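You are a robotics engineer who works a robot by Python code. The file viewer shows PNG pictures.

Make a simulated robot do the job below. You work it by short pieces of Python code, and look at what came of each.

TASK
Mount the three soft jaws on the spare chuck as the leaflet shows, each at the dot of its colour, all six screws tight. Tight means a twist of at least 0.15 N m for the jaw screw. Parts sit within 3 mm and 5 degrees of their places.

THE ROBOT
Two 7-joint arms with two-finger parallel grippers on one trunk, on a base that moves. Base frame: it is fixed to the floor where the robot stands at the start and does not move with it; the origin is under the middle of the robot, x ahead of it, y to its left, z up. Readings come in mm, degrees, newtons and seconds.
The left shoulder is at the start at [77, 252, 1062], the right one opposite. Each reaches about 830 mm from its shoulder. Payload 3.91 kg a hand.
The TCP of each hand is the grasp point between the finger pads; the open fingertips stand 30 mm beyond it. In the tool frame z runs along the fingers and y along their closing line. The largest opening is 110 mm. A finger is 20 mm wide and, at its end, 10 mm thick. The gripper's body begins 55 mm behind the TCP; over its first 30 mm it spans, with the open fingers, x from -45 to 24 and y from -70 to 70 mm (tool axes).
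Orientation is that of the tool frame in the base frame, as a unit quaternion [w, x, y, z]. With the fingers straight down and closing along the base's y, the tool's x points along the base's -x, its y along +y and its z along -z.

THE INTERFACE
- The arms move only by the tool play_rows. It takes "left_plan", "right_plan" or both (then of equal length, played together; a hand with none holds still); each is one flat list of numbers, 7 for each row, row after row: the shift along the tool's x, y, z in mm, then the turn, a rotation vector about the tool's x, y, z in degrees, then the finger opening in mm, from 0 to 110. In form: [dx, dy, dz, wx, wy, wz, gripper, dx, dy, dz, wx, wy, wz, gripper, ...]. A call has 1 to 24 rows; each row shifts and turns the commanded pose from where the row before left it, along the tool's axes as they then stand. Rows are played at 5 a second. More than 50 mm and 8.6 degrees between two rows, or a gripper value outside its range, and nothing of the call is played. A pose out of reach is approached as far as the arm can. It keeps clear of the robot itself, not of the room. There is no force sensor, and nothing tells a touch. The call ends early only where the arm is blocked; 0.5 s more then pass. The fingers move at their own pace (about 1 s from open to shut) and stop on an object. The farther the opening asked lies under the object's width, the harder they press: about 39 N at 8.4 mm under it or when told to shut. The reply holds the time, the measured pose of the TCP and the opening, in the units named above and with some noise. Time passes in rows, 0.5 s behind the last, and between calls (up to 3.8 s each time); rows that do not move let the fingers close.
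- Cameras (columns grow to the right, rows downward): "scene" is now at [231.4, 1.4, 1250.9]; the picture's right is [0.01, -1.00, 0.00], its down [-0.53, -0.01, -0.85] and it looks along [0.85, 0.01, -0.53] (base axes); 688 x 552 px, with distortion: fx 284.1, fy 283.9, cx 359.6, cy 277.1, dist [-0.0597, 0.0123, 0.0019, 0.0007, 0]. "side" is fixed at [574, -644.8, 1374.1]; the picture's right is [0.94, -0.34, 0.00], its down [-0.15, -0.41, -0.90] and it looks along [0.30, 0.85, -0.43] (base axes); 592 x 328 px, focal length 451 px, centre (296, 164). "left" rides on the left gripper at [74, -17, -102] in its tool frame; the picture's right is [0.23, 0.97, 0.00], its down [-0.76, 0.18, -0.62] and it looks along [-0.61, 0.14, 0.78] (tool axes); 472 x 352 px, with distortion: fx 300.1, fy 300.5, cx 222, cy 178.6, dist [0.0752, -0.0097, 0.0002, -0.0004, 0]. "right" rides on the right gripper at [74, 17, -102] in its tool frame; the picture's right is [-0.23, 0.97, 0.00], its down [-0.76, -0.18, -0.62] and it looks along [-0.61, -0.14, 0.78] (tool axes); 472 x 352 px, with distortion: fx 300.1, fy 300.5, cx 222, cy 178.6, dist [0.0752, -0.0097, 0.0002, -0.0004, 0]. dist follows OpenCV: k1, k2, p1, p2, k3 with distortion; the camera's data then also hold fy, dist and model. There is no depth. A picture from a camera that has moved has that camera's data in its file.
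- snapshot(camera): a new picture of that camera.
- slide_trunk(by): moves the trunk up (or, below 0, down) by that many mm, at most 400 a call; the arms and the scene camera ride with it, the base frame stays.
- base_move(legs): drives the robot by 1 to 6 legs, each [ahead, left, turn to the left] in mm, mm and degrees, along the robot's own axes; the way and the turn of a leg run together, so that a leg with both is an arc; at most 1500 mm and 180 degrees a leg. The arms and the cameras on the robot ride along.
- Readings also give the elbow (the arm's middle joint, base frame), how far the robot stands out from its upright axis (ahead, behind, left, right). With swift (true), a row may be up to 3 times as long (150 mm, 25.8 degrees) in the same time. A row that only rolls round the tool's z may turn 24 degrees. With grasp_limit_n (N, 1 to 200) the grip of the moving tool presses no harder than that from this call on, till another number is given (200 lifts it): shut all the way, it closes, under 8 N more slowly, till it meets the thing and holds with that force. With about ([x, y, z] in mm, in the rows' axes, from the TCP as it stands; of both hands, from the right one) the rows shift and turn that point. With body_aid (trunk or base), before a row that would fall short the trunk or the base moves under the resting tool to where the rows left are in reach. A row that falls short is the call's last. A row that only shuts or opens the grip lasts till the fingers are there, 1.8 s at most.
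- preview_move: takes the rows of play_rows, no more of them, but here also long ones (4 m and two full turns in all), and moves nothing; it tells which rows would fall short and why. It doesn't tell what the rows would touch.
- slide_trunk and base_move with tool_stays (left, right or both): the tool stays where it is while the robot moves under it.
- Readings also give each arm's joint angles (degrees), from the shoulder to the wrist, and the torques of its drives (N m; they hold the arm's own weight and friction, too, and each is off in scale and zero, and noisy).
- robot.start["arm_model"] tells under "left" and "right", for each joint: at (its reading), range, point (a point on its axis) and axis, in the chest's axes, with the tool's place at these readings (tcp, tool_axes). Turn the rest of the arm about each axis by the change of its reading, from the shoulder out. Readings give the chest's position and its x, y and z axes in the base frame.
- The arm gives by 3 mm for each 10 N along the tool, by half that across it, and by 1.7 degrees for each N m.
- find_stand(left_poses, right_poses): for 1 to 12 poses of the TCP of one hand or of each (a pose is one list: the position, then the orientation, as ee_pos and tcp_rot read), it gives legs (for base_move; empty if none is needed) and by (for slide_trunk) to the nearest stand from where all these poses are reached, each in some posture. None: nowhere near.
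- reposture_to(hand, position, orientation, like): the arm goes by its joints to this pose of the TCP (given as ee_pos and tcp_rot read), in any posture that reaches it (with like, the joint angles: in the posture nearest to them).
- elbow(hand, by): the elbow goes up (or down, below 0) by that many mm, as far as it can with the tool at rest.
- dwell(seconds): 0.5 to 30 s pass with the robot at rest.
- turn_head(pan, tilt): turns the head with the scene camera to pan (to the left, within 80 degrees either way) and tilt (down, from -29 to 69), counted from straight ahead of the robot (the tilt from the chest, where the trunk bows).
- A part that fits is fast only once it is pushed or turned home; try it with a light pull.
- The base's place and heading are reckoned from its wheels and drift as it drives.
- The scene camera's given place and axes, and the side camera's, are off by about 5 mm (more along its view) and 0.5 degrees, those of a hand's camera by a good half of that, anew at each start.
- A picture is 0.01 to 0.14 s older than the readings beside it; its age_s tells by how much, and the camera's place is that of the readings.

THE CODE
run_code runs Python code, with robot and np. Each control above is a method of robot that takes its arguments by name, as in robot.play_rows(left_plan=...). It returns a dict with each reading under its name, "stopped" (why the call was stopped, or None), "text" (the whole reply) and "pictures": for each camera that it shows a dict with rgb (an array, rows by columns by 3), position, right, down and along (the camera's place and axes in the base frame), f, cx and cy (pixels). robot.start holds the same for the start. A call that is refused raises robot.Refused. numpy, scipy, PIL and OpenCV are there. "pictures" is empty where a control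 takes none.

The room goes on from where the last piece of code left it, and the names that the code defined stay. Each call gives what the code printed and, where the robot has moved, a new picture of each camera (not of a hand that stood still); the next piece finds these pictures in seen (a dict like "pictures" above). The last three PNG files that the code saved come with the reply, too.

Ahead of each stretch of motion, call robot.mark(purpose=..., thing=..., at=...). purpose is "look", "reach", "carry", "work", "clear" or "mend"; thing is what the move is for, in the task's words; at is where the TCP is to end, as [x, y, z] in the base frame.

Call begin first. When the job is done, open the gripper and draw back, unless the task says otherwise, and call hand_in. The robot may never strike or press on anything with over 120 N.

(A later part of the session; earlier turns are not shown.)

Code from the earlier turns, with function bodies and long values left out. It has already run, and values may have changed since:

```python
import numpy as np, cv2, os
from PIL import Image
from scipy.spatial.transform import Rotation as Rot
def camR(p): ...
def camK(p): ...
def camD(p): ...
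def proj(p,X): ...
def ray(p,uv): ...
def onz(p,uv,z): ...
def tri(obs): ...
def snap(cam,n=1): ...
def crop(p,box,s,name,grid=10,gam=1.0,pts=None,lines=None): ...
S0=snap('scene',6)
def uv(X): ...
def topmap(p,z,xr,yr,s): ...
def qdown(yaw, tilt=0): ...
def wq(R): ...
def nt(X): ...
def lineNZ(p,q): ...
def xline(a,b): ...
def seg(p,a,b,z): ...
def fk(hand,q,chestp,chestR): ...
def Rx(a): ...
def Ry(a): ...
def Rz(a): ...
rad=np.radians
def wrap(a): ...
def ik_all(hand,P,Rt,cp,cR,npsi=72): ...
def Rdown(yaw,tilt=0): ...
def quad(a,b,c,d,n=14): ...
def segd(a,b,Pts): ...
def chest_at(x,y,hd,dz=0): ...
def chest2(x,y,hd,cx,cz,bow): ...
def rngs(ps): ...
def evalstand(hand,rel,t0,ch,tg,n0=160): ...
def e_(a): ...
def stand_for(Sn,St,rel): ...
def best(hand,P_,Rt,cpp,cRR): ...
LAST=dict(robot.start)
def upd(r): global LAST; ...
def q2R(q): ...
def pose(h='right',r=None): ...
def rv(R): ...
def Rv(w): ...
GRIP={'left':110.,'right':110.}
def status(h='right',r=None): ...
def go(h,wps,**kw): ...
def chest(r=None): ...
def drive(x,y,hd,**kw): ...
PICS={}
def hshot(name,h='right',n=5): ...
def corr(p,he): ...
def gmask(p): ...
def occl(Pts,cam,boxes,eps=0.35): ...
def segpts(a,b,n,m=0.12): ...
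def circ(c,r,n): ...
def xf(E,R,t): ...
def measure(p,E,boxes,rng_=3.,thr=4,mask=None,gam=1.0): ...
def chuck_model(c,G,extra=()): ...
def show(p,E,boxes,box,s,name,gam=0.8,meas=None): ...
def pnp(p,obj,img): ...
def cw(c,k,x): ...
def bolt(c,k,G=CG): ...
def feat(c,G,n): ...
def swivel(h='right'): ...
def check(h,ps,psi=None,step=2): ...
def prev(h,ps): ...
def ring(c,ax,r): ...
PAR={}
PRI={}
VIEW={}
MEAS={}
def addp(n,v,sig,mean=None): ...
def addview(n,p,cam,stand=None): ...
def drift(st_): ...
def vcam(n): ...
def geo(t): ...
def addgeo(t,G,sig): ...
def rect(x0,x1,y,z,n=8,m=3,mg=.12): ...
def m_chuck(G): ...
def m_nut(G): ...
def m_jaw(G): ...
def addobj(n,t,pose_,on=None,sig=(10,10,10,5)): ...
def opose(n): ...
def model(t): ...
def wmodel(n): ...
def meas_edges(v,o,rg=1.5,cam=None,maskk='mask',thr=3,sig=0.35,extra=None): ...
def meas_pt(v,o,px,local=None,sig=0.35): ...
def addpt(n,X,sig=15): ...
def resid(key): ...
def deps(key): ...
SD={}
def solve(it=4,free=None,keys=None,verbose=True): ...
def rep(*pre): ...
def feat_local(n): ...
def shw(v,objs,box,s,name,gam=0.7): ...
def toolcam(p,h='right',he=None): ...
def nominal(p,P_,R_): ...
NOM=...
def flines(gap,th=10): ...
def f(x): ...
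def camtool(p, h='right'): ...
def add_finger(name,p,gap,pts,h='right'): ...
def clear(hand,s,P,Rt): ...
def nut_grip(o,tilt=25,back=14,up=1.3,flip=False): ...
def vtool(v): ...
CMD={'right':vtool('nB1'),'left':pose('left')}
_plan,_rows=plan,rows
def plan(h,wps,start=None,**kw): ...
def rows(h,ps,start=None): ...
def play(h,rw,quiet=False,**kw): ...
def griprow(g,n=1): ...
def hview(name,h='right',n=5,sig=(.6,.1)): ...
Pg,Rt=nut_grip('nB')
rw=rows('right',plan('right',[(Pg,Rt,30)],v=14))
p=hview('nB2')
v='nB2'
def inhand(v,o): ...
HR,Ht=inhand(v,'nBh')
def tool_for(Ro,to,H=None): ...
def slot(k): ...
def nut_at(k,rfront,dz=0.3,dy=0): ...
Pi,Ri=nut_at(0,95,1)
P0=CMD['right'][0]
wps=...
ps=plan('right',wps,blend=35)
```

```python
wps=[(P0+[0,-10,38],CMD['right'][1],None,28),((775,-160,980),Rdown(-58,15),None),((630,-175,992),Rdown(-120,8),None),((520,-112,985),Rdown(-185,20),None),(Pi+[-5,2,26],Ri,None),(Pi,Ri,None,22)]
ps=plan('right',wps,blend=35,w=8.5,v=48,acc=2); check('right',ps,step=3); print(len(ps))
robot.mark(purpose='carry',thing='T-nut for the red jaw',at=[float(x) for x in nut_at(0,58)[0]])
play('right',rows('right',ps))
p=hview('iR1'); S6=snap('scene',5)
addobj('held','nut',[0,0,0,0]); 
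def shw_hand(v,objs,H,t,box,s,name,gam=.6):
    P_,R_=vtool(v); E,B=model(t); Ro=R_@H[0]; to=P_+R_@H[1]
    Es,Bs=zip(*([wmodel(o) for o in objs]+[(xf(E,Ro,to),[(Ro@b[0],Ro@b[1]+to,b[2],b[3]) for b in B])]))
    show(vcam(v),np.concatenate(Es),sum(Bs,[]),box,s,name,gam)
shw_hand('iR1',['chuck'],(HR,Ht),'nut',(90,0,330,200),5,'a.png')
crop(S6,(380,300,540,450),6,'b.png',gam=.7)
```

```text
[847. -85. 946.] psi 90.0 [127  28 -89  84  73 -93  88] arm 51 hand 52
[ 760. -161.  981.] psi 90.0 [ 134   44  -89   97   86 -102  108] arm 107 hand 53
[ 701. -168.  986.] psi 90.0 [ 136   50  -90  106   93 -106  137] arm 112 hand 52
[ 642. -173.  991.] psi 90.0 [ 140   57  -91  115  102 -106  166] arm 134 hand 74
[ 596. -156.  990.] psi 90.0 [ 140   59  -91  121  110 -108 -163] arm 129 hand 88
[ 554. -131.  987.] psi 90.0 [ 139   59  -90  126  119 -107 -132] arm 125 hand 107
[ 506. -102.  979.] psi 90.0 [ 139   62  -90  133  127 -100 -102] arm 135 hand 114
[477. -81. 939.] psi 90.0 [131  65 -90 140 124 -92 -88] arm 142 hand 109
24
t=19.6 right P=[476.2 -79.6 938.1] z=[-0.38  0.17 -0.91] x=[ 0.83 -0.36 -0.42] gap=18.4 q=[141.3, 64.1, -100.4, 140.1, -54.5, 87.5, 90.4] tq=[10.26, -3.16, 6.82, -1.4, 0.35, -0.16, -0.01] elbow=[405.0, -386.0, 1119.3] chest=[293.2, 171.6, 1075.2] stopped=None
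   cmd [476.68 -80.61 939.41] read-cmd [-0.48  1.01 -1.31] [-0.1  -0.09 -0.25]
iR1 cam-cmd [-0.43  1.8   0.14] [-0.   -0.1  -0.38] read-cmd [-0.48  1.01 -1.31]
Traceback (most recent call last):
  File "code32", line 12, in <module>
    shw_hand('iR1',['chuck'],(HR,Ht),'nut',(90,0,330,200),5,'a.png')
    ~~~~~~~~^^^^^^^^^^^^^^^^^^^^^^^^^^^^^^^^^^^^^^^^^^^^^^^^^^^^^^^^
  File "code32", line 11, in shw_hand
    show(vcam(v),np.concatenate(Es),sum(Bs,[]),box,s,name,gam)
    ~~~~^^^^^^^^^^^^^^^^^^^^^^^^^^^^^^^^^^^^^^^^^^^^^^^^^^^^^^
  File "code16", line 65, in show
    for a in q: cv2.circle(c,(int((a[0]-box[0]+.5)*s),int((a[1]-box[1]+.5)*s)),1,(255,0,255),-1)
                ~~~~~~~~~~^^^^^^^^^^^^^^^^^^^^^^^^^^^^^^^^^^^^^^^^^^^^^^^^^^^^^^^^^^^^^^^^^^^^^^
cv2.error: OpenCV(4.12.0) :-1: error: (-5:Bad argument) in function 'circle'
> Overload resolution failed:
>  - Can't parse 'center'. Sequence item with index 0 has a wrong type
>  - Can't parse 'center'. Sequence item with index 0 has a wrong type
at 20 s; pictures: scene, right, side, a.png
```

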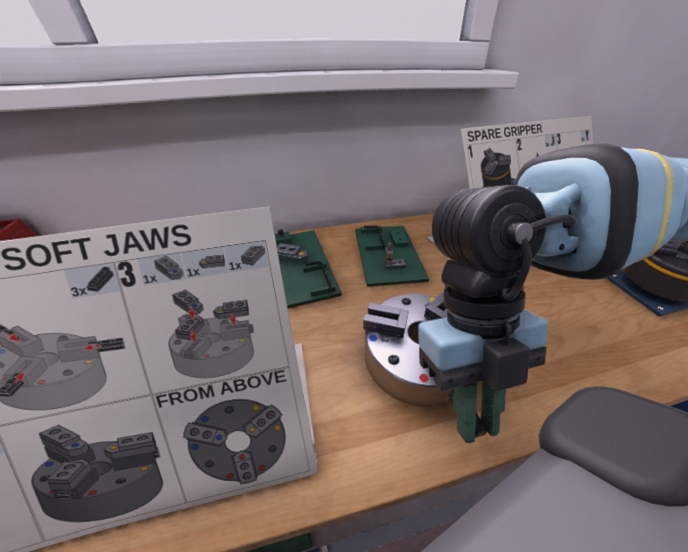

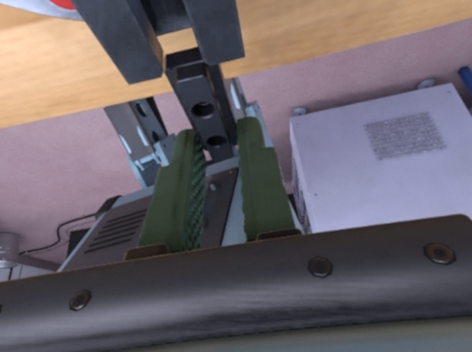

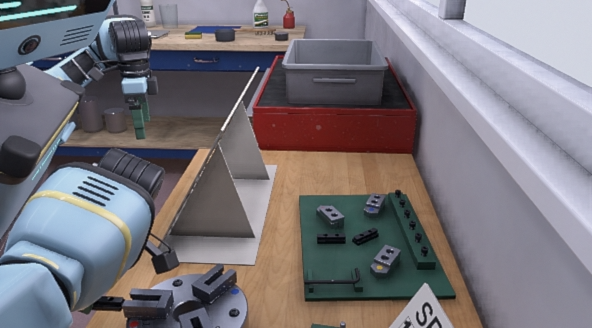

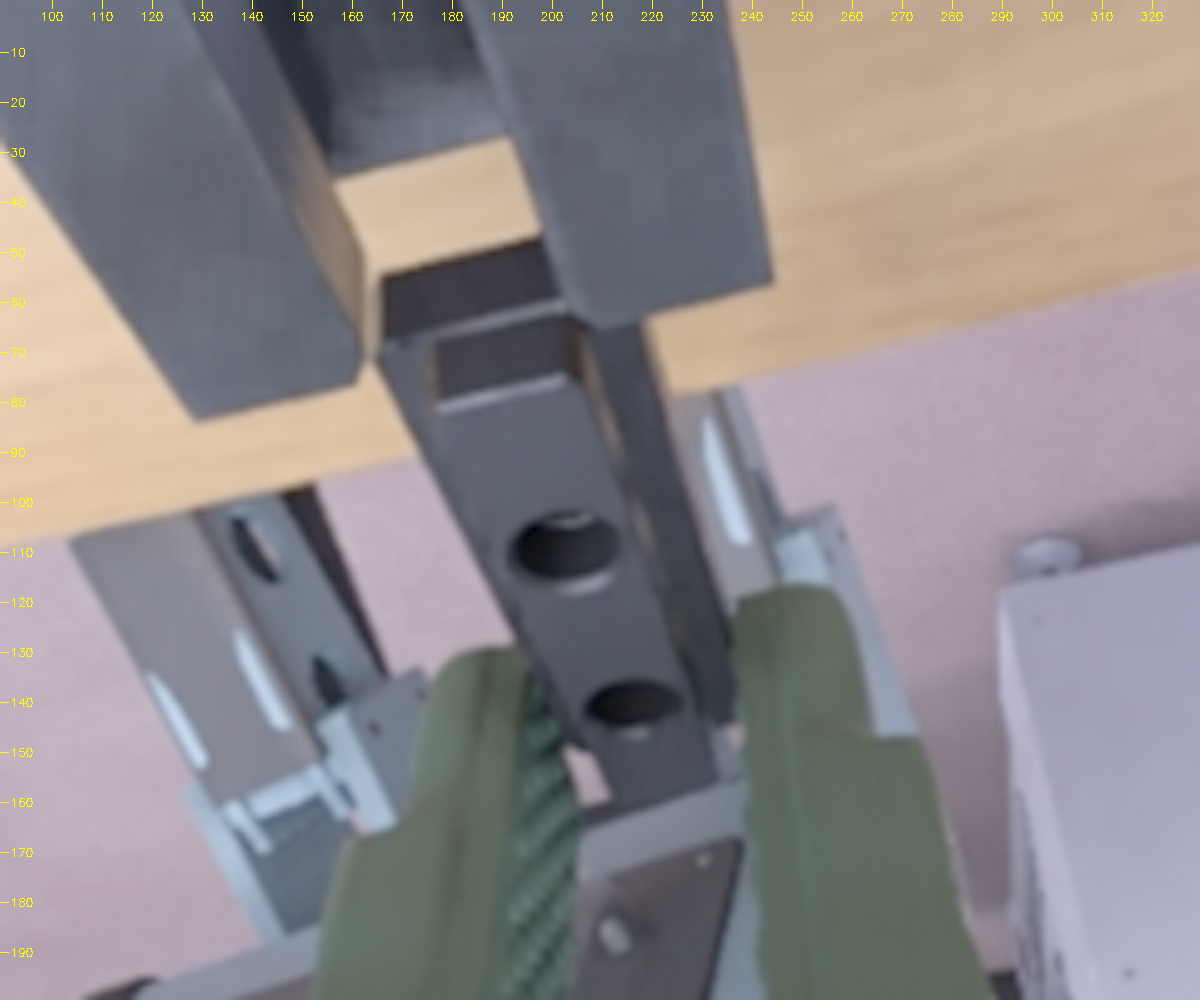

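```python
def show(p,E,boxes,box,s,name,gam=0.8,meas=None):
    X=E[occl(E[:,:3],p['position'],boxes),:3]; c_=(X-p['position'])@camR(p).T; X=X[(c_[:,2]>20)&(np.hypot(c_[:,0],c_[:,1])<1.7*c_[:,2])]
    q=proj(p,X); c=crop(p,box,s,name,gam=gam,grid=10 if s>3 else 20)
    if meas is not None:
        for a in meas: cv2.circle(c,(int((a[0]-box[0]+.5)*s),int((a[1]-box[1]+.5)*s)),1,(0,255,0),-1)
    for a in q: cv2.circle(c,(int((a[0]-box[0]+.5)*s),int((a[1]-box[1]+.5)*s)),1,(255,0,255),-1)
    Image.fromarray(c).save(name)
_measure=measure
def measure(p,E,boxes,rng_=3.,thr=4,mask=None,gam=1.0):
    c_=(E[:,:3]-p['position'])@camR(p).T; good=(c_[:,2]>20)&(np.hypot(c_[:,0],c_[:,1])<1.7*c_[:,2])
    ok=np.zeros(len(E),bool); m=np.zeros((len(E),2)); n=m.copy(); g=np.zeros(len(E))
    if good.any(): ok[good],m[good],n[good],g[good]=_measure(p,E[good],boxes,rng_,thr,mask,gam)
    return ok,m,n,g
v='iR1'
meas_pt(v,'chuck',(129,84),'(rout,-hw,h)',.5); meas_pt(v,'chuck',(244.5,56.3),'(rout,hw,h)',.5)
solve(3); print(PAR['v_iR1'],resid((v,'chuck','(rout,-hw,h)')))
shw_hand('iR1',['chuck'],(HR,Ht),'nut',(50,0,270,170),5,'a.png')
D3=snap('side',6); crop(D3,(70,275,200,328),8,'b.png',gam=.6)
```

```text
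median px 0.155 last step 0.028
[ 0.37 -0.5  -0.61 -0.01 -0.02  0.  ] [-0.58 -0.01]
at 20 s; pictures: a.png, b.png
```

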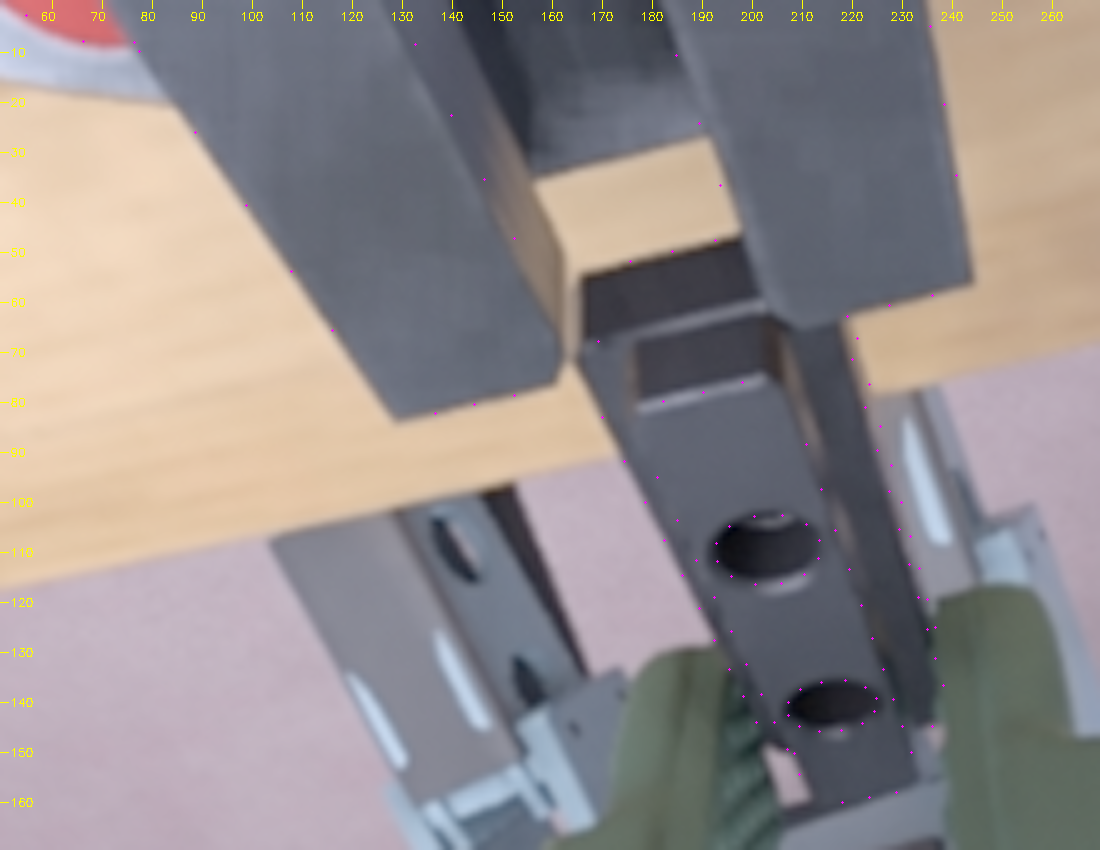

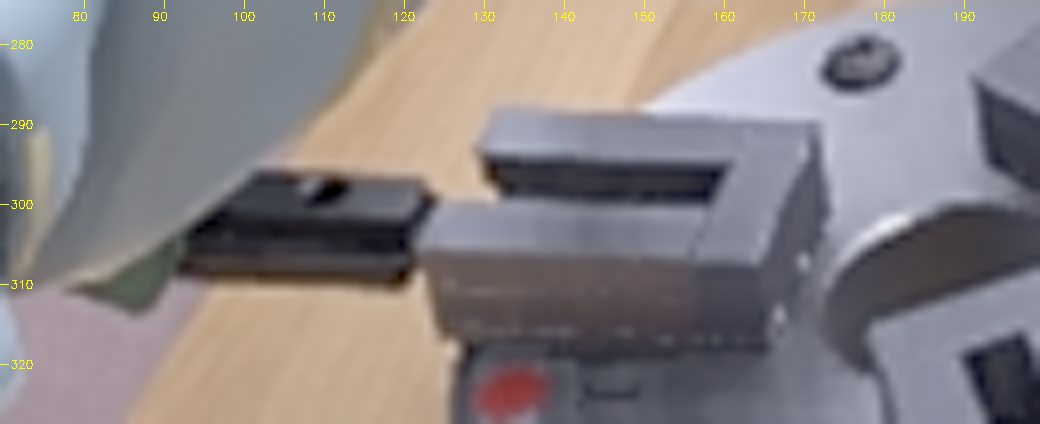

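```python
del MEAS[(v,'chuck','(rout,-hw,h)')],MEAS[(v,'chuck','(rout,hw,h)')]
for rg in (2.5,1.5):
    print(meas_edges(v,'chuck',rg,thr=1.5)); solve(3)
def hit(v,o,px,axis,val):
    p=vcam(v); R,t=opose(o) if isinstance(o,str) else o; d=ray(p,px)@R; c=(p['position']-t)@R; s=(val-c[axis])/d[:,axis]; return c+d*s[:,None]
g=geo('chuck')
print('floor edge on r=rout',hit(v,'chuck',[(160,34.3),(190,27.3)],0,g['rout']),'on z=0',hit(v,'chuck',[(160,34.3),(190,27.3)],2,0))
print('ceiling edge',hit(v,'chuck',[(143,6),(155,32),(162,50)],1,-g['nw']))
print('mouth top',hit(v,'chuck',[(162.5,68),(161,76),(203,61),(209,65.3)],2,g['h']))
print('rim',hit(v,'chuck',[(55,17),(80,20.3)],2,0))
print('c1 floor',hit('c1','chuck',[(140,73),(150,73.7)],0,g['rout']),hit('c1','chuck',[(140,73),(150,73.7)],2,0))
print('c1 mouth',hit('c1','chuck',[(155.5,74.5),(155.5,78),(150,78.5),(148,82)],0,g['rout']))
print('c2 floor at end wall',hit('c2','chuck',[(213,52.7)],0,g['rend']))
print('S0 mouth',hit('S0','chuck',[(419.5,370.7),(434.5,374.3),(435,369),(432.5,368.3),(433.3,365),(424.5,362),(424,365),(420.5,366)],0,g['rout']))
def rel(v,H,k):
    P_,R_=vtool(v); c,a=slot(k); Rs=Rz(rad(a)); Ro=Rs.T@R_@H[0]; to=Rs.T@(P_+R_@H[1]-c); return to,Rot.from_matrix(Ro).as_euler('xyz',degrees=True),Ro
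to,eu,Ro=rel(v,(HR,Ht),0); print('nut centre',to,eu,'front',to+Ro@[-27.5,0,0]); print(vtool(v)[0]-CMD['right'][0],SD['v_iR1'])
addview('D3',D3,'side'); P_,R_=vtool(v); E,B=model('nut'); Ro=R_@HR; to=P_+R_@Ht; Ec,Bc=wmodel('chuck')
show(vcam('D3'),np.r_[xf(E,Ro,to),Ec],[(Ro@b[0],Ro@b[1]+to,b[2],b[3]) for b in B]+Bc,(80,280,180,328),11,'b.png',.5)
crop(S0,(410,345,450,385),22,'a.png',gam=.6,grid=5)
```

```text
22
median px 0.156 last step 0.007
20
median px 0.155 last step 0.006
floor edge on r=rout [[86.07 -7.81  2.85]
 [86.07  2.39  3.23]] on z=0 [[88.09 -8.65  0.  ]
 [88.37  1.81  0.  ]]
ceiling edge [[70.19 -5.83 12.96]
 [77.69 -5.83 13.24]
 [82.69 -5.83 14.66]]
mouth top [[83.09 -5.91 21.55]
 [85.74 -7.49 21.55]
 [84.04  6.05 21.55]
 [86.02  7.32 21.55]]
rim [[ 74.61 -36.74   0.  ]
 [ 77.29 -30.38   0.  ]]
c1 floor [[86.07  3.06  3.58]
 [86.07 -5.3   3.82]] [[84.79  3.96  0.  ]
 [84.7  -4.47  0.  ]]
c1 mouth [[ 86.07 -10.07   4.94]
 [ 86.07 -11.37  12.85]
 [ 86.07  -7.22  14.64]
 [ 86.07  -7.01  22.35]]
c2 floor at end wall [[38.1   0.01  4.5 ]]
S0 mouth [[ 86.07 -10.91   1.49]
 [ 86.07  11.13   3.94]
 [ 86.07  10.23  15.01]
 [ 86.07   6.64  14.85]
 [ 86.07   6.79  21.91]
 [ 86.07  -6.05  22.48]
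 [ 86.07  -5.98  16.16]
 [ 86.07 -10.65  11.9 ]]
nut centre [122.98  -1.35   0.94] [-0.01  0.1  -0.46] front [95.48 -1.13  0.99]
[-0.02  1.15 -0.22] [0.47 0.45 0.5  0.1  0.1  0.08]
at 20 s; pictures: b.png, a.png
```

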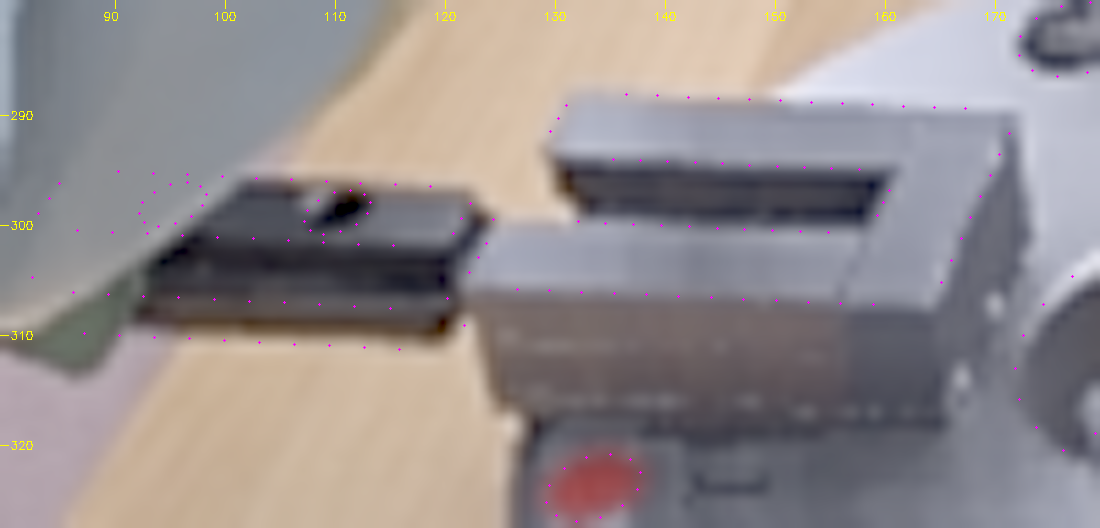

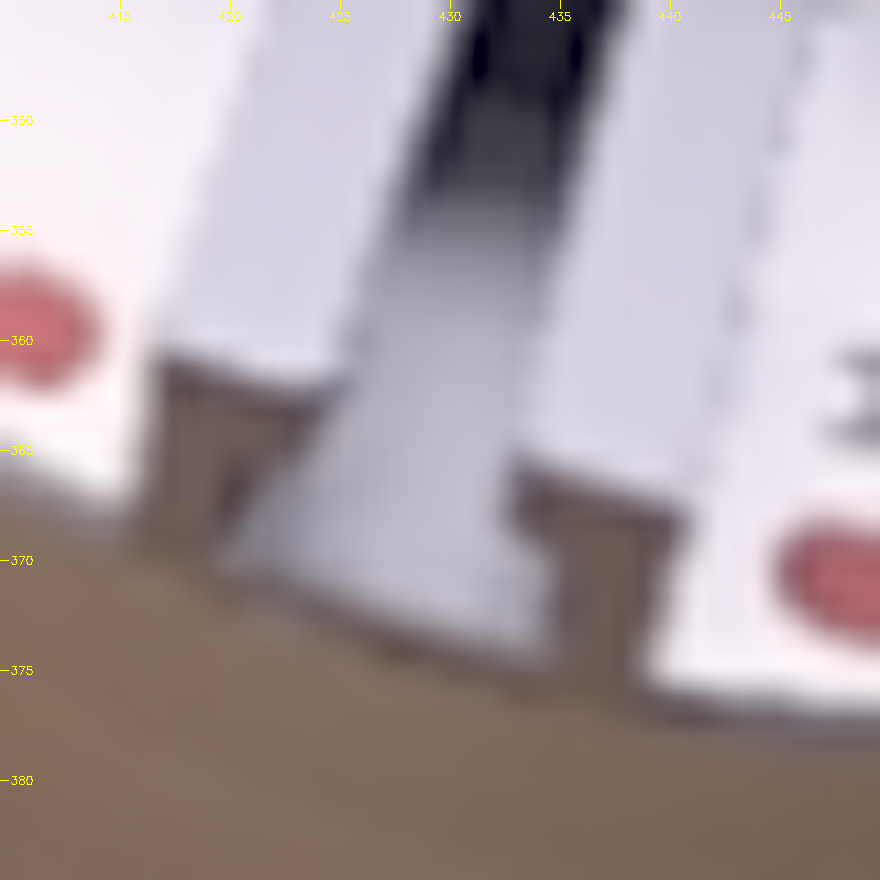

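```python
print('floor: c1 end wall',hit('c1','chuck',[(146,125.5)],0,g['rend']),' chamfer start',hit(v,'chuck',[(172,16)],0,83))
def corrected(v,h='right'):
    # maps a wanted true pose to the commanded pose, by the offset seen in view v
    Pv,Rv_=vtool(v); Pc,Rc=VIEW[v]['cmd']; dR=Rc@Rv_.T; dP=Pc-Pv
    return lambda P_,R_:(P_+dP,dR@R_)
def tqF(h='right',r=None):
    r=r or LAST; tcp,Rt_,pts,axs=fk(h,r[h+'_joint angles'],*chest(r))
    J=np.array([np.r_[np.cross(axs[i],(tcp-pts[i])/1000),axs[i]] for i in range(7)]); return np.array(r[h+'_joint torques']),J
def force(r1,r0,h='right'):
    t1,J=tqF(h,r1); t0,_=tqF(h,r0); return np.linalg.lstsq(J[:,:3],t1-t0,rcond=None)[0]
cf=corrected(v); ZN=5.2
r0=LAST
go('right',[(*cf(*nut_at(0,91,ZN)),None),(*cf(*nut_at(0,80,ZN)),None)],v=5,blend=2)
print('force by hand',force(LAST,r0))
p=hview('iR2'); v='iR2'
for rg in (3,1.5):
    meas_edges(v,'chuck',rg,thr=1.5); solve(2,free=['v_'+v],verbose=False)
to,eu,Ro=rel(v,(HR,Ht),0); print('nut centre',to,eu,'front',to+Ro@[-27.5,0,0])
shw_hand(v,['chuck'],(HR,Ht),'nut',(70,0,290,170),5,'a.png')
```

```text
floor: c1 end wall [[38.1   3.12  6.04]]  chamfer start [[83.   -2.43  0.23]]
t=20.9 right P=[482.3 -84.4 942.3] z=[-0.4   0.17 -0.9 ] x=[ 0.83 -0.35 -0.43] gap=18.4 q=[141.1, 64.0, -100.0, 137.6, -53.6, 89.4, 88.0] tq=[12.0, -1.93, 7.81, -6.34, -2.28, 0.05, -0.15] elbow=[405.5, -382.6, 1115.7] chest=[292.6, 172.3, 1075.3] stopped=None
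   cmd [490.2 -87.9 943.7] read-cmd [-7.9  3.5 -1.4] [ 0.23  0.42 -0.15]
force by hand [14.25 -7.83 -0.3 ]
iR2 cam-cmd [-5.13  4.12  0.19] [ 0.03  0.38 -0.21] read-cmd [-7.9  3.5 -1.4]
nut centre [111.52   0.43   5.24] [ 0.11 -0.44  0.24] front [84.03  0.31  5.02]
at 21 s; pictures: scene, right, side, a.png
```

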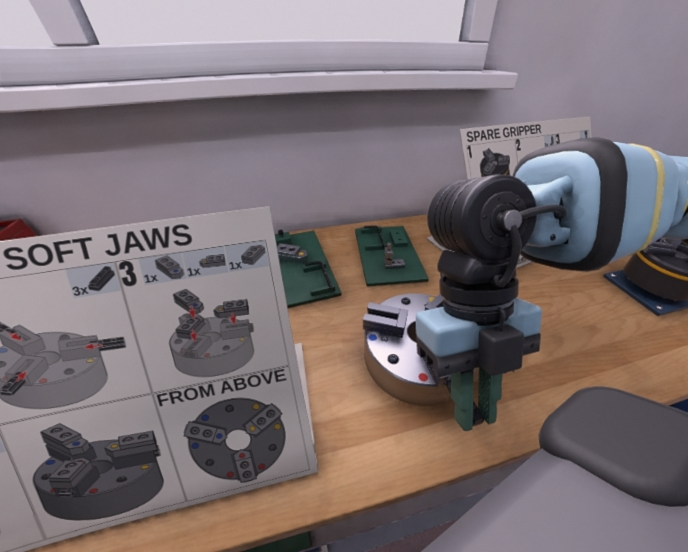

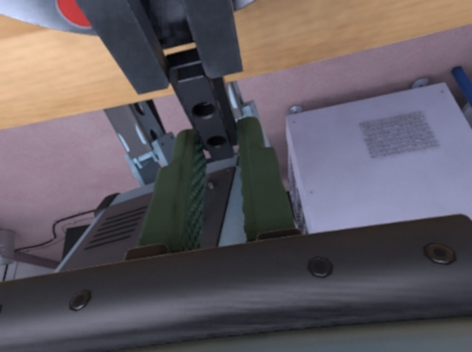

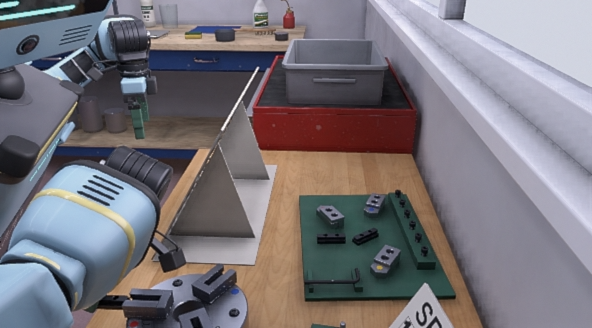

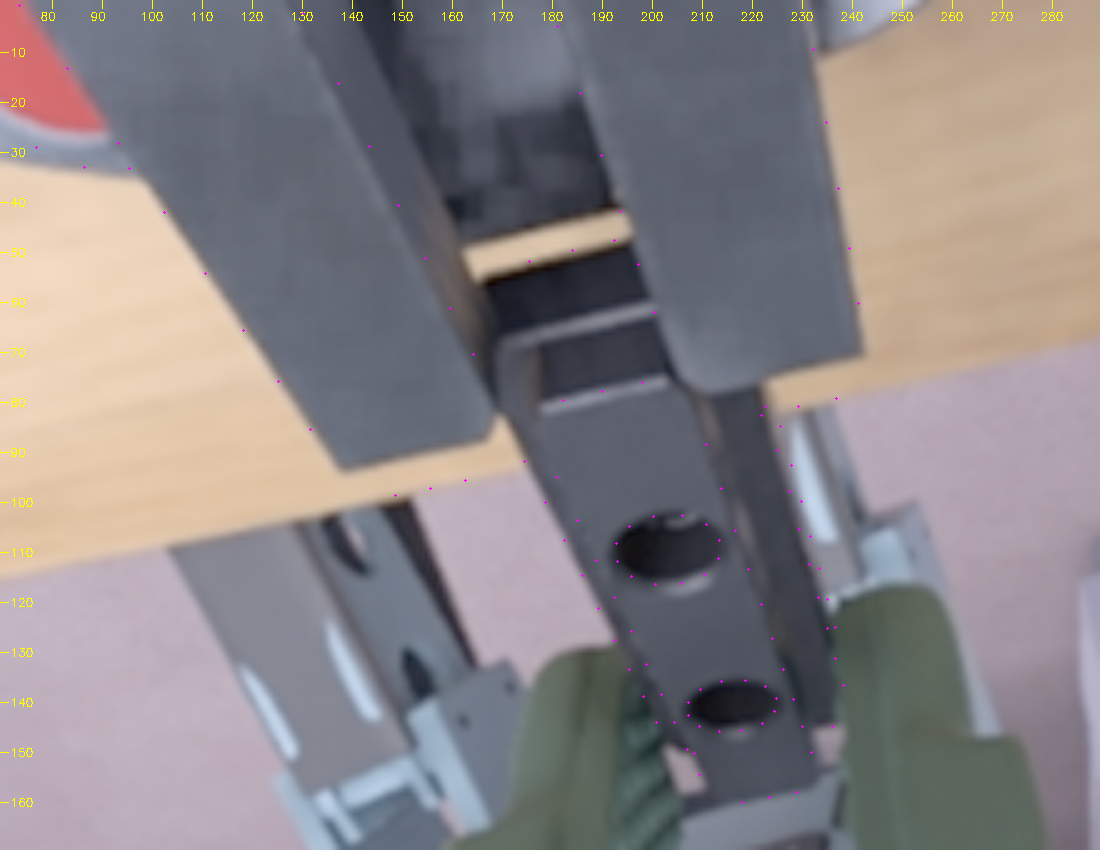

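```python
PRI['v_iR2'][1][:]=[3,3,3,.12,.12,.12]
del MEAS[(v,'chuck')]
meas_pt(v,'chuck',(138,94),'(rout,-hw,h)',.5); meas_pt(v,'chuck',(242.5,70.3),'(rout,hw,h)',.5)
solve(3,free=['v_'+v])
for rg in (2.5,1.5):
    meas_edges(v,'chuck',rg,thr=1.5); solve(3,free=['v_'+v],verbose=False)
to,eu,Ro=rel(v,(HR,Ht),0); print('nut centre',to,eu,'front',to+Ro@[-27.5,0,0],SD['v_'+v],vtool(v)[0]-CMD['right'][0])
print('floor edge on r=rout',hit(v,'chuck',[(165,48.3),(192,42)],0,g['rout']))
shw_hand(v,['chuck'],(HR,Ht),'nut',(120,10,250,120),9,'a.png',.5)
D4=snap('side',8); addview('D4',D4,'side')
def shw_held(vw,v,H,t,objs,box,s,name,gam=.5):
    P_,R_=vtool(v); E,B=model(t); Ro=R_@H[0]; to=P_+R_@H[1]; Es,Bs=zip(*([wmodel(o) for o in objs]+[(xf(E,Ro,to),[(Ro@b[0],Ro@b[1]+to,b[2],b[3]) for b in B])]))
    show(vcam(vw),np.concatenate(Es),sum(Bs,[]),box,s,name,gam)
shw_held('D4',v,(HR,Ht),'nut',['chuck'],(85,280,160,328),14,'b.png')
crop(PICS['c1'],(110,62,175,100),16,'c.png',gam=.7,grid=5)
```

```text
median px 0.033 last step 0.0
nut centre [114.29   0.49   5.47] [ 0.2  -0.49  0.22] front [86.79  0.38  5.24] [0.18 0.2  0.21 0.11 0.1  0.08] [-5.94  3.22  0.14]
floor edge on r=rout [[86.07 -8.02  2.88]
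 [86.07  2.05  3.02]]
at 21 s; pictures: a.png, b.png, c.png
```

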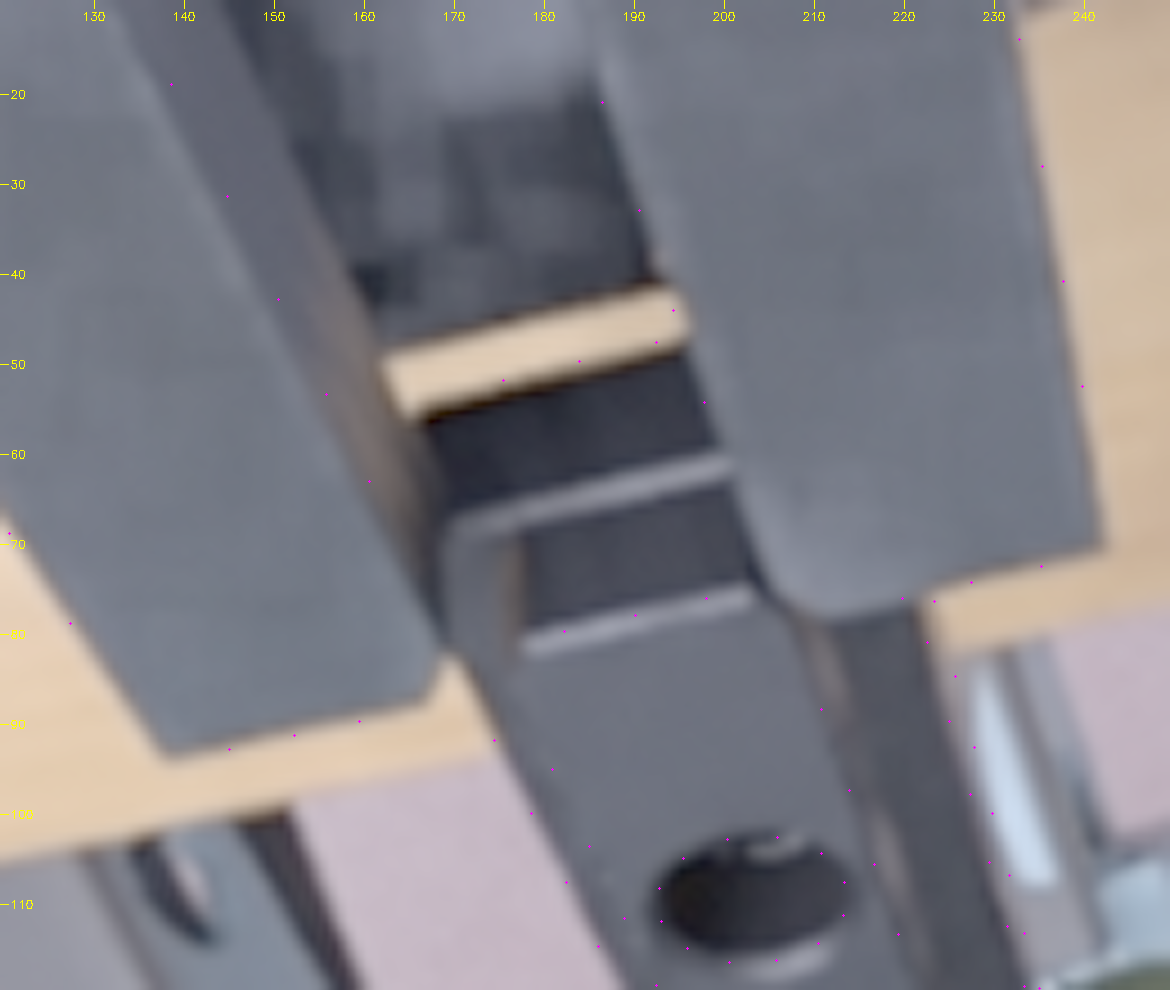

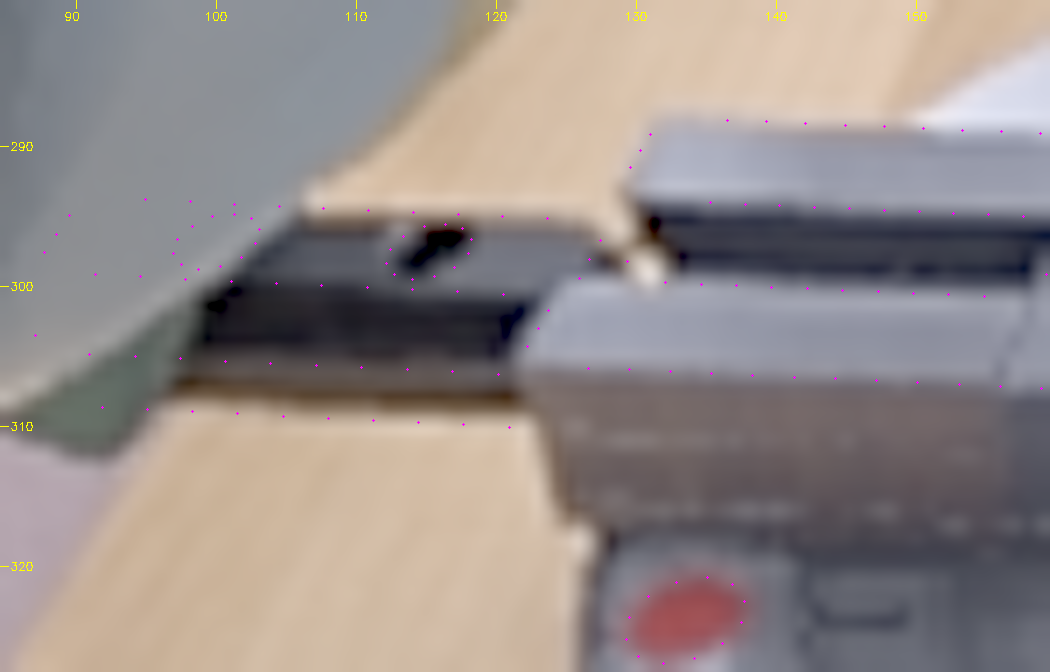

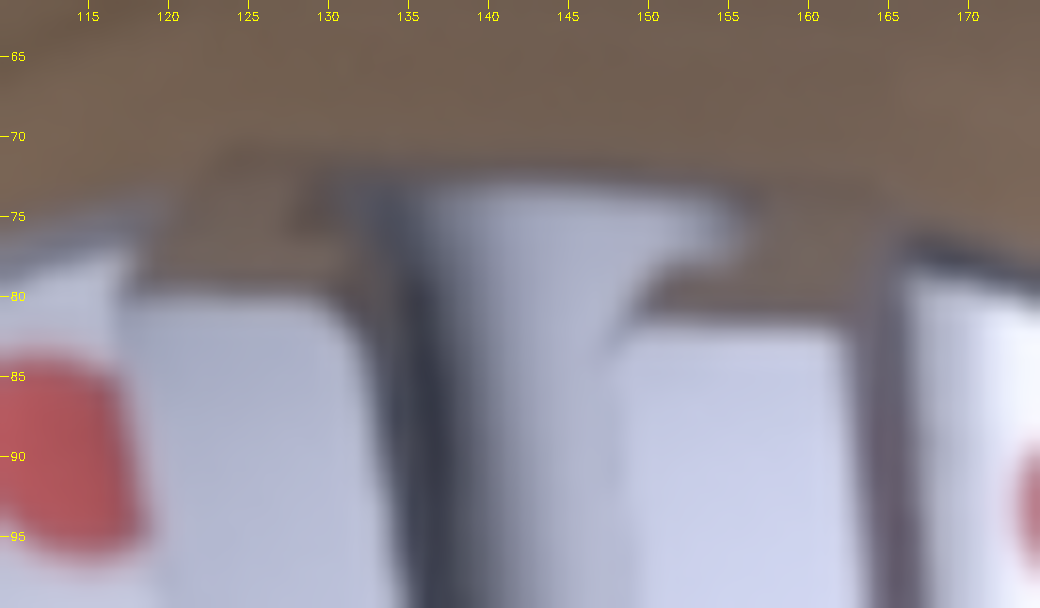

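```python
robot.mark(purpose='mend',thing='T-nut for the red jaw, too high at the slot',at=[float(x) for x in nut_at(0,81,2.7)[0]])
go('right',[(*cf(*nut_at(0,88.5,ZN,-.3)),None),(*cf(*nut_at(0,88.5,2.7,-.3)),None),(*cf(*nut_at(0,81.5,2.7,-.3)),None)],v=4,blend=1)
print('force by hand',force(LAST,r0))
p=hview('iR3'); v='iR3'; PRI['v_'+v][1][:3]=2
crop(p,(70,0,290,170),5,'a.png',gam=.5)
```

```text
t=22.5 right P=[488.7 -86.9 941.7] z=[-0.38  0.17 -0.91] x=[ 0.84 -0.35 -0.42] gap=18.4 q=[140.8, 64.0, -99.7, 137.5, -54.6, 89.3, 88.0] tq=[9.84, -2.91, 6.24, -1.89, 0.1, -0.04, -0.07] elbow=[403.8, -385.4, 1114.3] chest=[294.1, 172.1, 1074.5] stopped=None
   cmd [488.93 -87.04 941.2 ] read-cmd [-0.23  0.14  0.5 ] [ 0.05 -0.37 -0.27]
force by hand [ 1.23 -1.43 -2.64]
iR3 cam-cmd [0.13 1.59 0.92] [-0.13 -0.41 -0.16] read-cmd [-0.23  0.14  0.5 ]
at 23 s; pictures: scene, right, side, a.png
```

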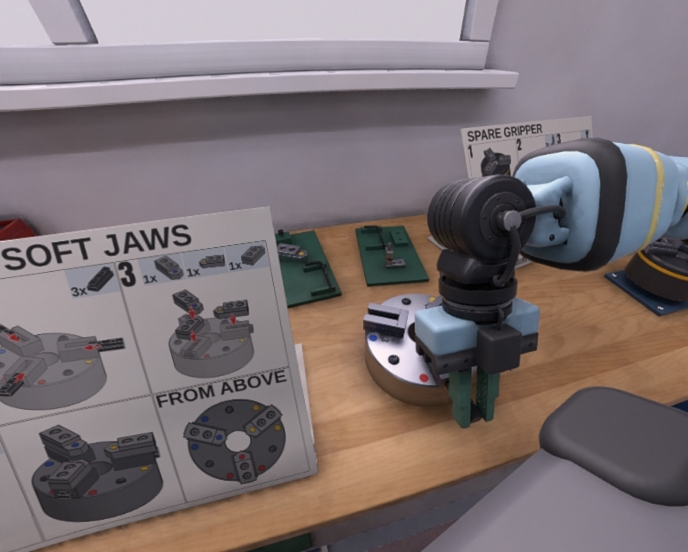

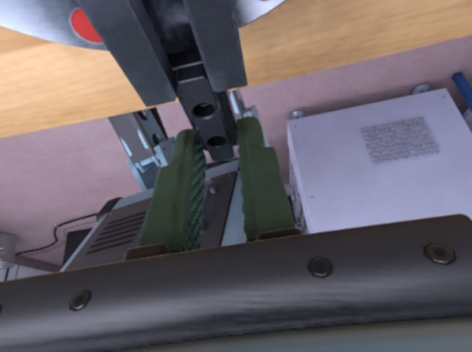

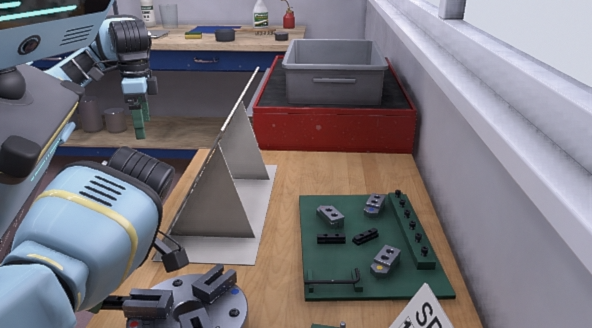

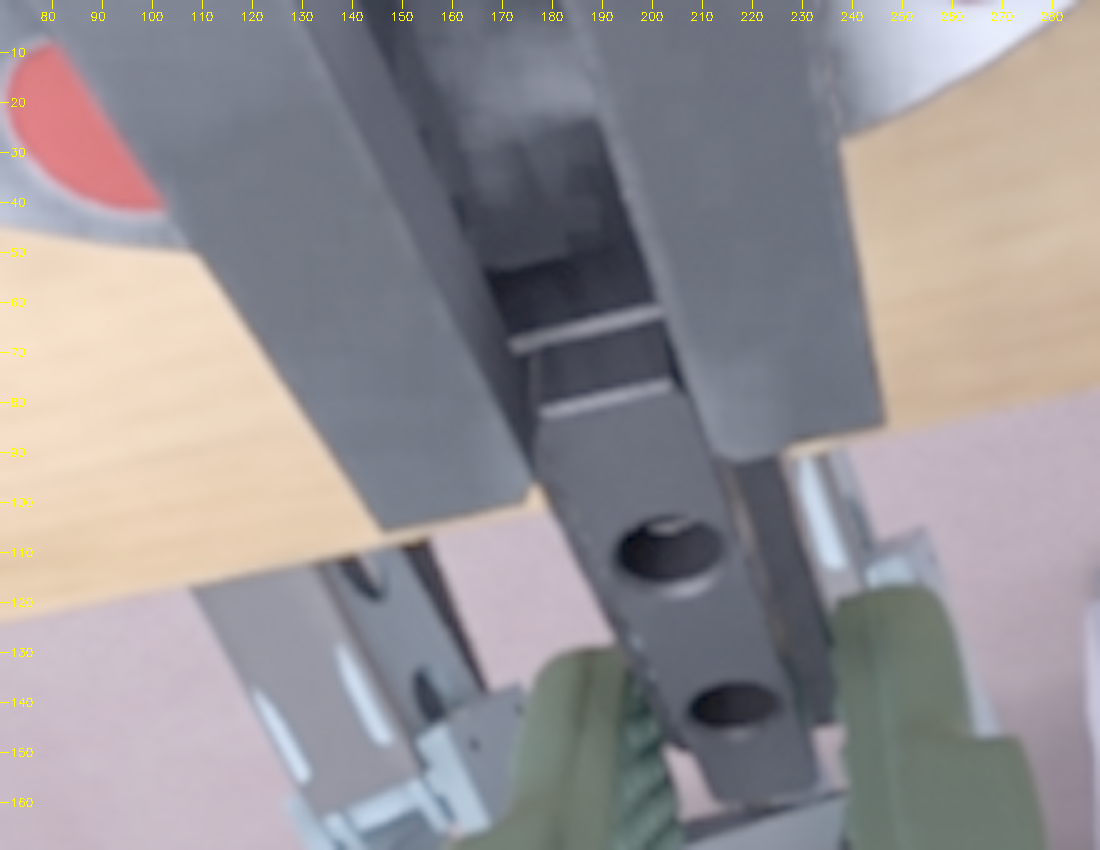

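```python
def fitv(v,objs,rgs=(3,1.5,1.5),thr=1.5,extra=None,maskk='mask'):
    for rg in rgs:
        for o in objs: meas_edges(v,o,rg,thr=thr,extra=extra,maskk=maskk)
        solve(2,free=['v_'+v],verbose=False)
fitv(v,['chuck'])
to,eu,Ro=rel(v,(HR,Ht),0); print('nut centre',to,eu,'front',to+Ro@[-27.5,0,0],vtool(v)[0]-CMD['right'][0])
robot.mark(purpose='work',thing='T-nut into the red slot',at=[float(x) for x in nut_at(0,55,2.7)[0]])
go('right',[(*cf(*nut_at(0,55,2.7,-.3)),None)],v=8)
print('force by hand',force(LAST,r0))
p=hview('iR4'); v='iR4'; PRI['v_'+v][1][:3]=2; fitv(v,['chuck'])
to,eu,Ro=rel(v,(HR,Ht),0); print('nut centre',to,eu,'front',to+Ro@[-27.5,0,0],vtool(v)[0]-CMD['right'][0])
shw_hand(v,['chuck'],(HR,Ht),'nut',(50,0,350,200),4,'a.png')
```

```text
nut centre [109.42  -0.09   3.4 ] [-0.04  0.32  0.28] front [81.92 -0.23  3.55] [-0.45  1.03  0.41]
t=24.0 right P=[513.2 -95.5 943.1] z=[-0.38  0.17 -0.91] x=[ 0.84 -0.35 -0.42] gap=18.4 q=[142.4, 62.9, -101.8, 132.3, -54.4, 91.0, 83.8] tq=[10.17, -2.98, 6.58, -2.13, -0.11, -0.08, -0.1] elbow=[410.6, -383.1, 1118.2] chest=[294.5, 173.1, 1071.3] stopped=None
   cmd [513.33 -97.38 941.2 ] read-cmd [-0.13  1.88  1.9 ] [-0.06 -0.35 -0.25]
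force by hand [ 2.09 -1.43 -1.51]
iR4 cam-cmd [-0.84  1.11  1.2 ] [-0.14 -0.17 -0.15] read-cmd [-0.13  1.88  1.9 ]
nut centre [82.97 -0.04  4.02] [0.1  0.18 0.33] front [55.47 -0.2   4.11] [-0.41  1.03  1.07]
at 24 s; pictures: scene, right, side, a.png
```

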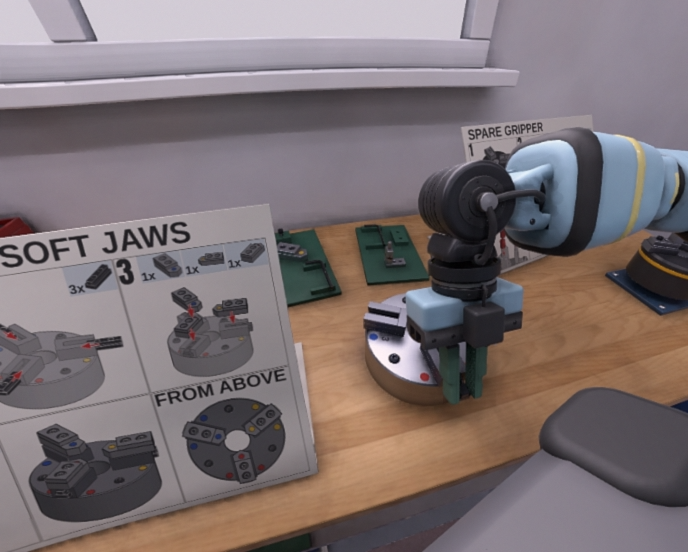

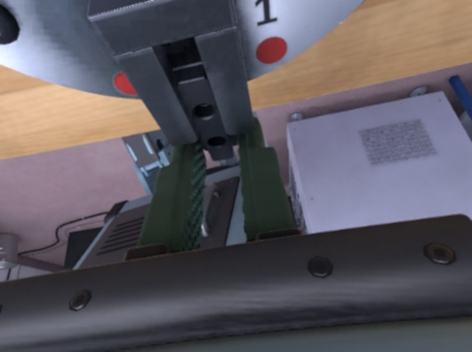

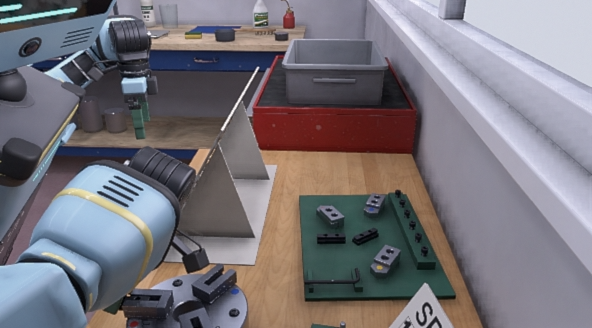

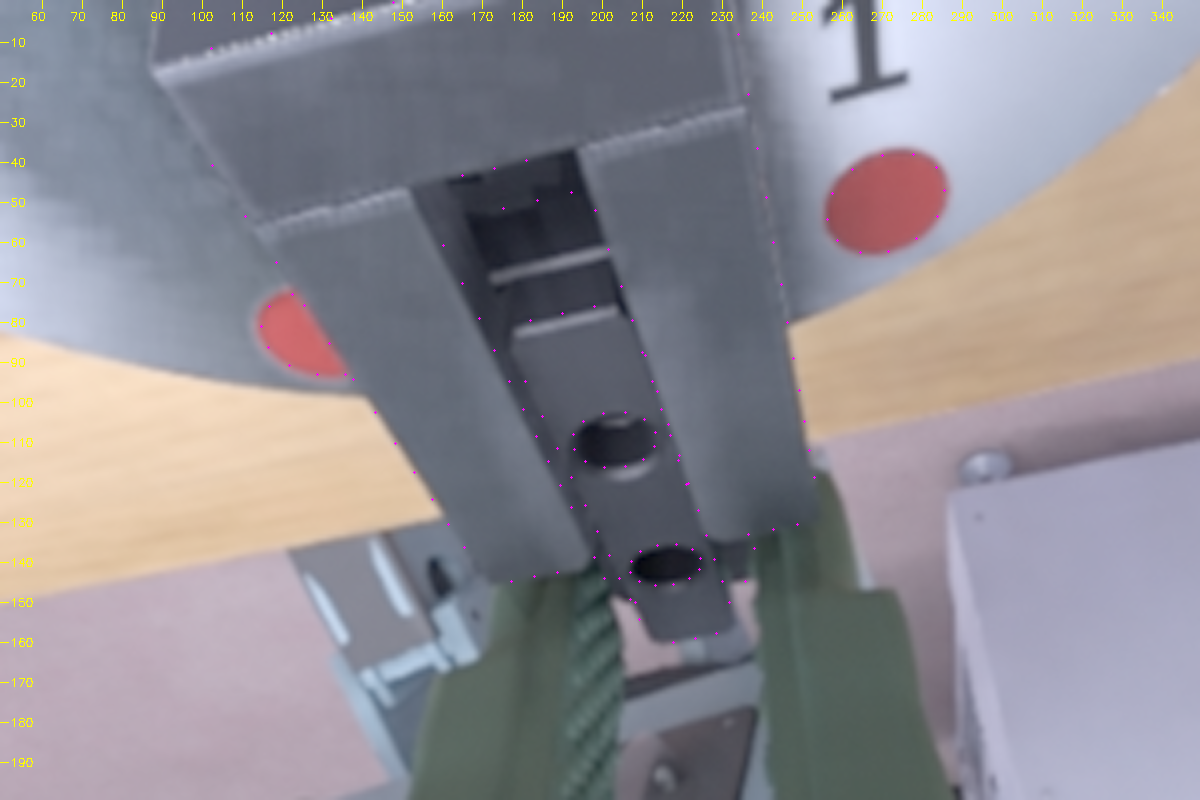

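```python
def push_rows(k,out=24,final=-1.0):
    c,a=slot(k); P0,R0_=CMD['right']; e=e_(a)
    ps=[(P0,R0_,27)]+plan('right',[(P0+e*out,R0_,27)],v=14,g0=27)+[(P0+e*out,R0_,0)]
    ps+=plan('right',[(P0+e*final,R0_,0)],v=7,start=(P0+e*out,R0_),g0=0)
    return rows('right',ps)
play('right',push_rows(0)); print('force by hand',force(LAST,r0))
p=hview('iR5'); v='iR5'; PRI['v_'+v][1][:3]=2; fitv(v,['chuck'])
c,a=slot(0); addp('floorz',[c[2]+3.6],3)
addobj('NR','nut',[*(c+e_(a)*65.6)[:2],0,a],'floorz',(3,3,.05,1))
for rg in (3,1.5): meas_edges(v,'NR',rg,thr=2,maskk='mask'); solve(2,free=['o_NR'],verbose=False)
def local(o,k):
    c,a=slot(k); R,t=opose(o); return Rz(rad(a)).T@(t-c),wrap(PAR['o_'+o][3]-a)
print(local('NR',0),vtool(v)[0]-CMD['right'][0])
shw(v,['chuck','NR'],(50,0,350,200),4,'a.png')
```

```text
t=27.6 right P=[510.5 -95.5 942.3] z=[-0.39  0.17 -0.91] x=[ 0.84 -0.35 -0.42] gap=0.0 q=[141.4, 63.0, -100.8, 132.4, -54.4, 91.3, 84.0] tq=[11.41, -2.47, 7.14, -4.95, -1.82, -0.2, -0.1] elbow=[410.8, -382.6, 1113.3] chest=[293.5, 172.1, 1072.9] stopped=None
   cmd [514.25 -97.77 941.2 ] read-cmd [-3.75  2.27  1.1 ] [ 0.05 -0.03 -0.01]
force by hand [10.75 -5.27 -1.6 ]
iR5 cam-cmd [-3.26  2.73  0.53] [ 0.06 -0.09 -0.04] read-cmd [-3.75  2.27  1.1 ]
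(array([65.42, -0.2 ,  3.62]), np.float64(-0.1106408379885977)) [-2.11  1.68  0.92]
at 28 s; pictures: scene, right, side, a.png
```

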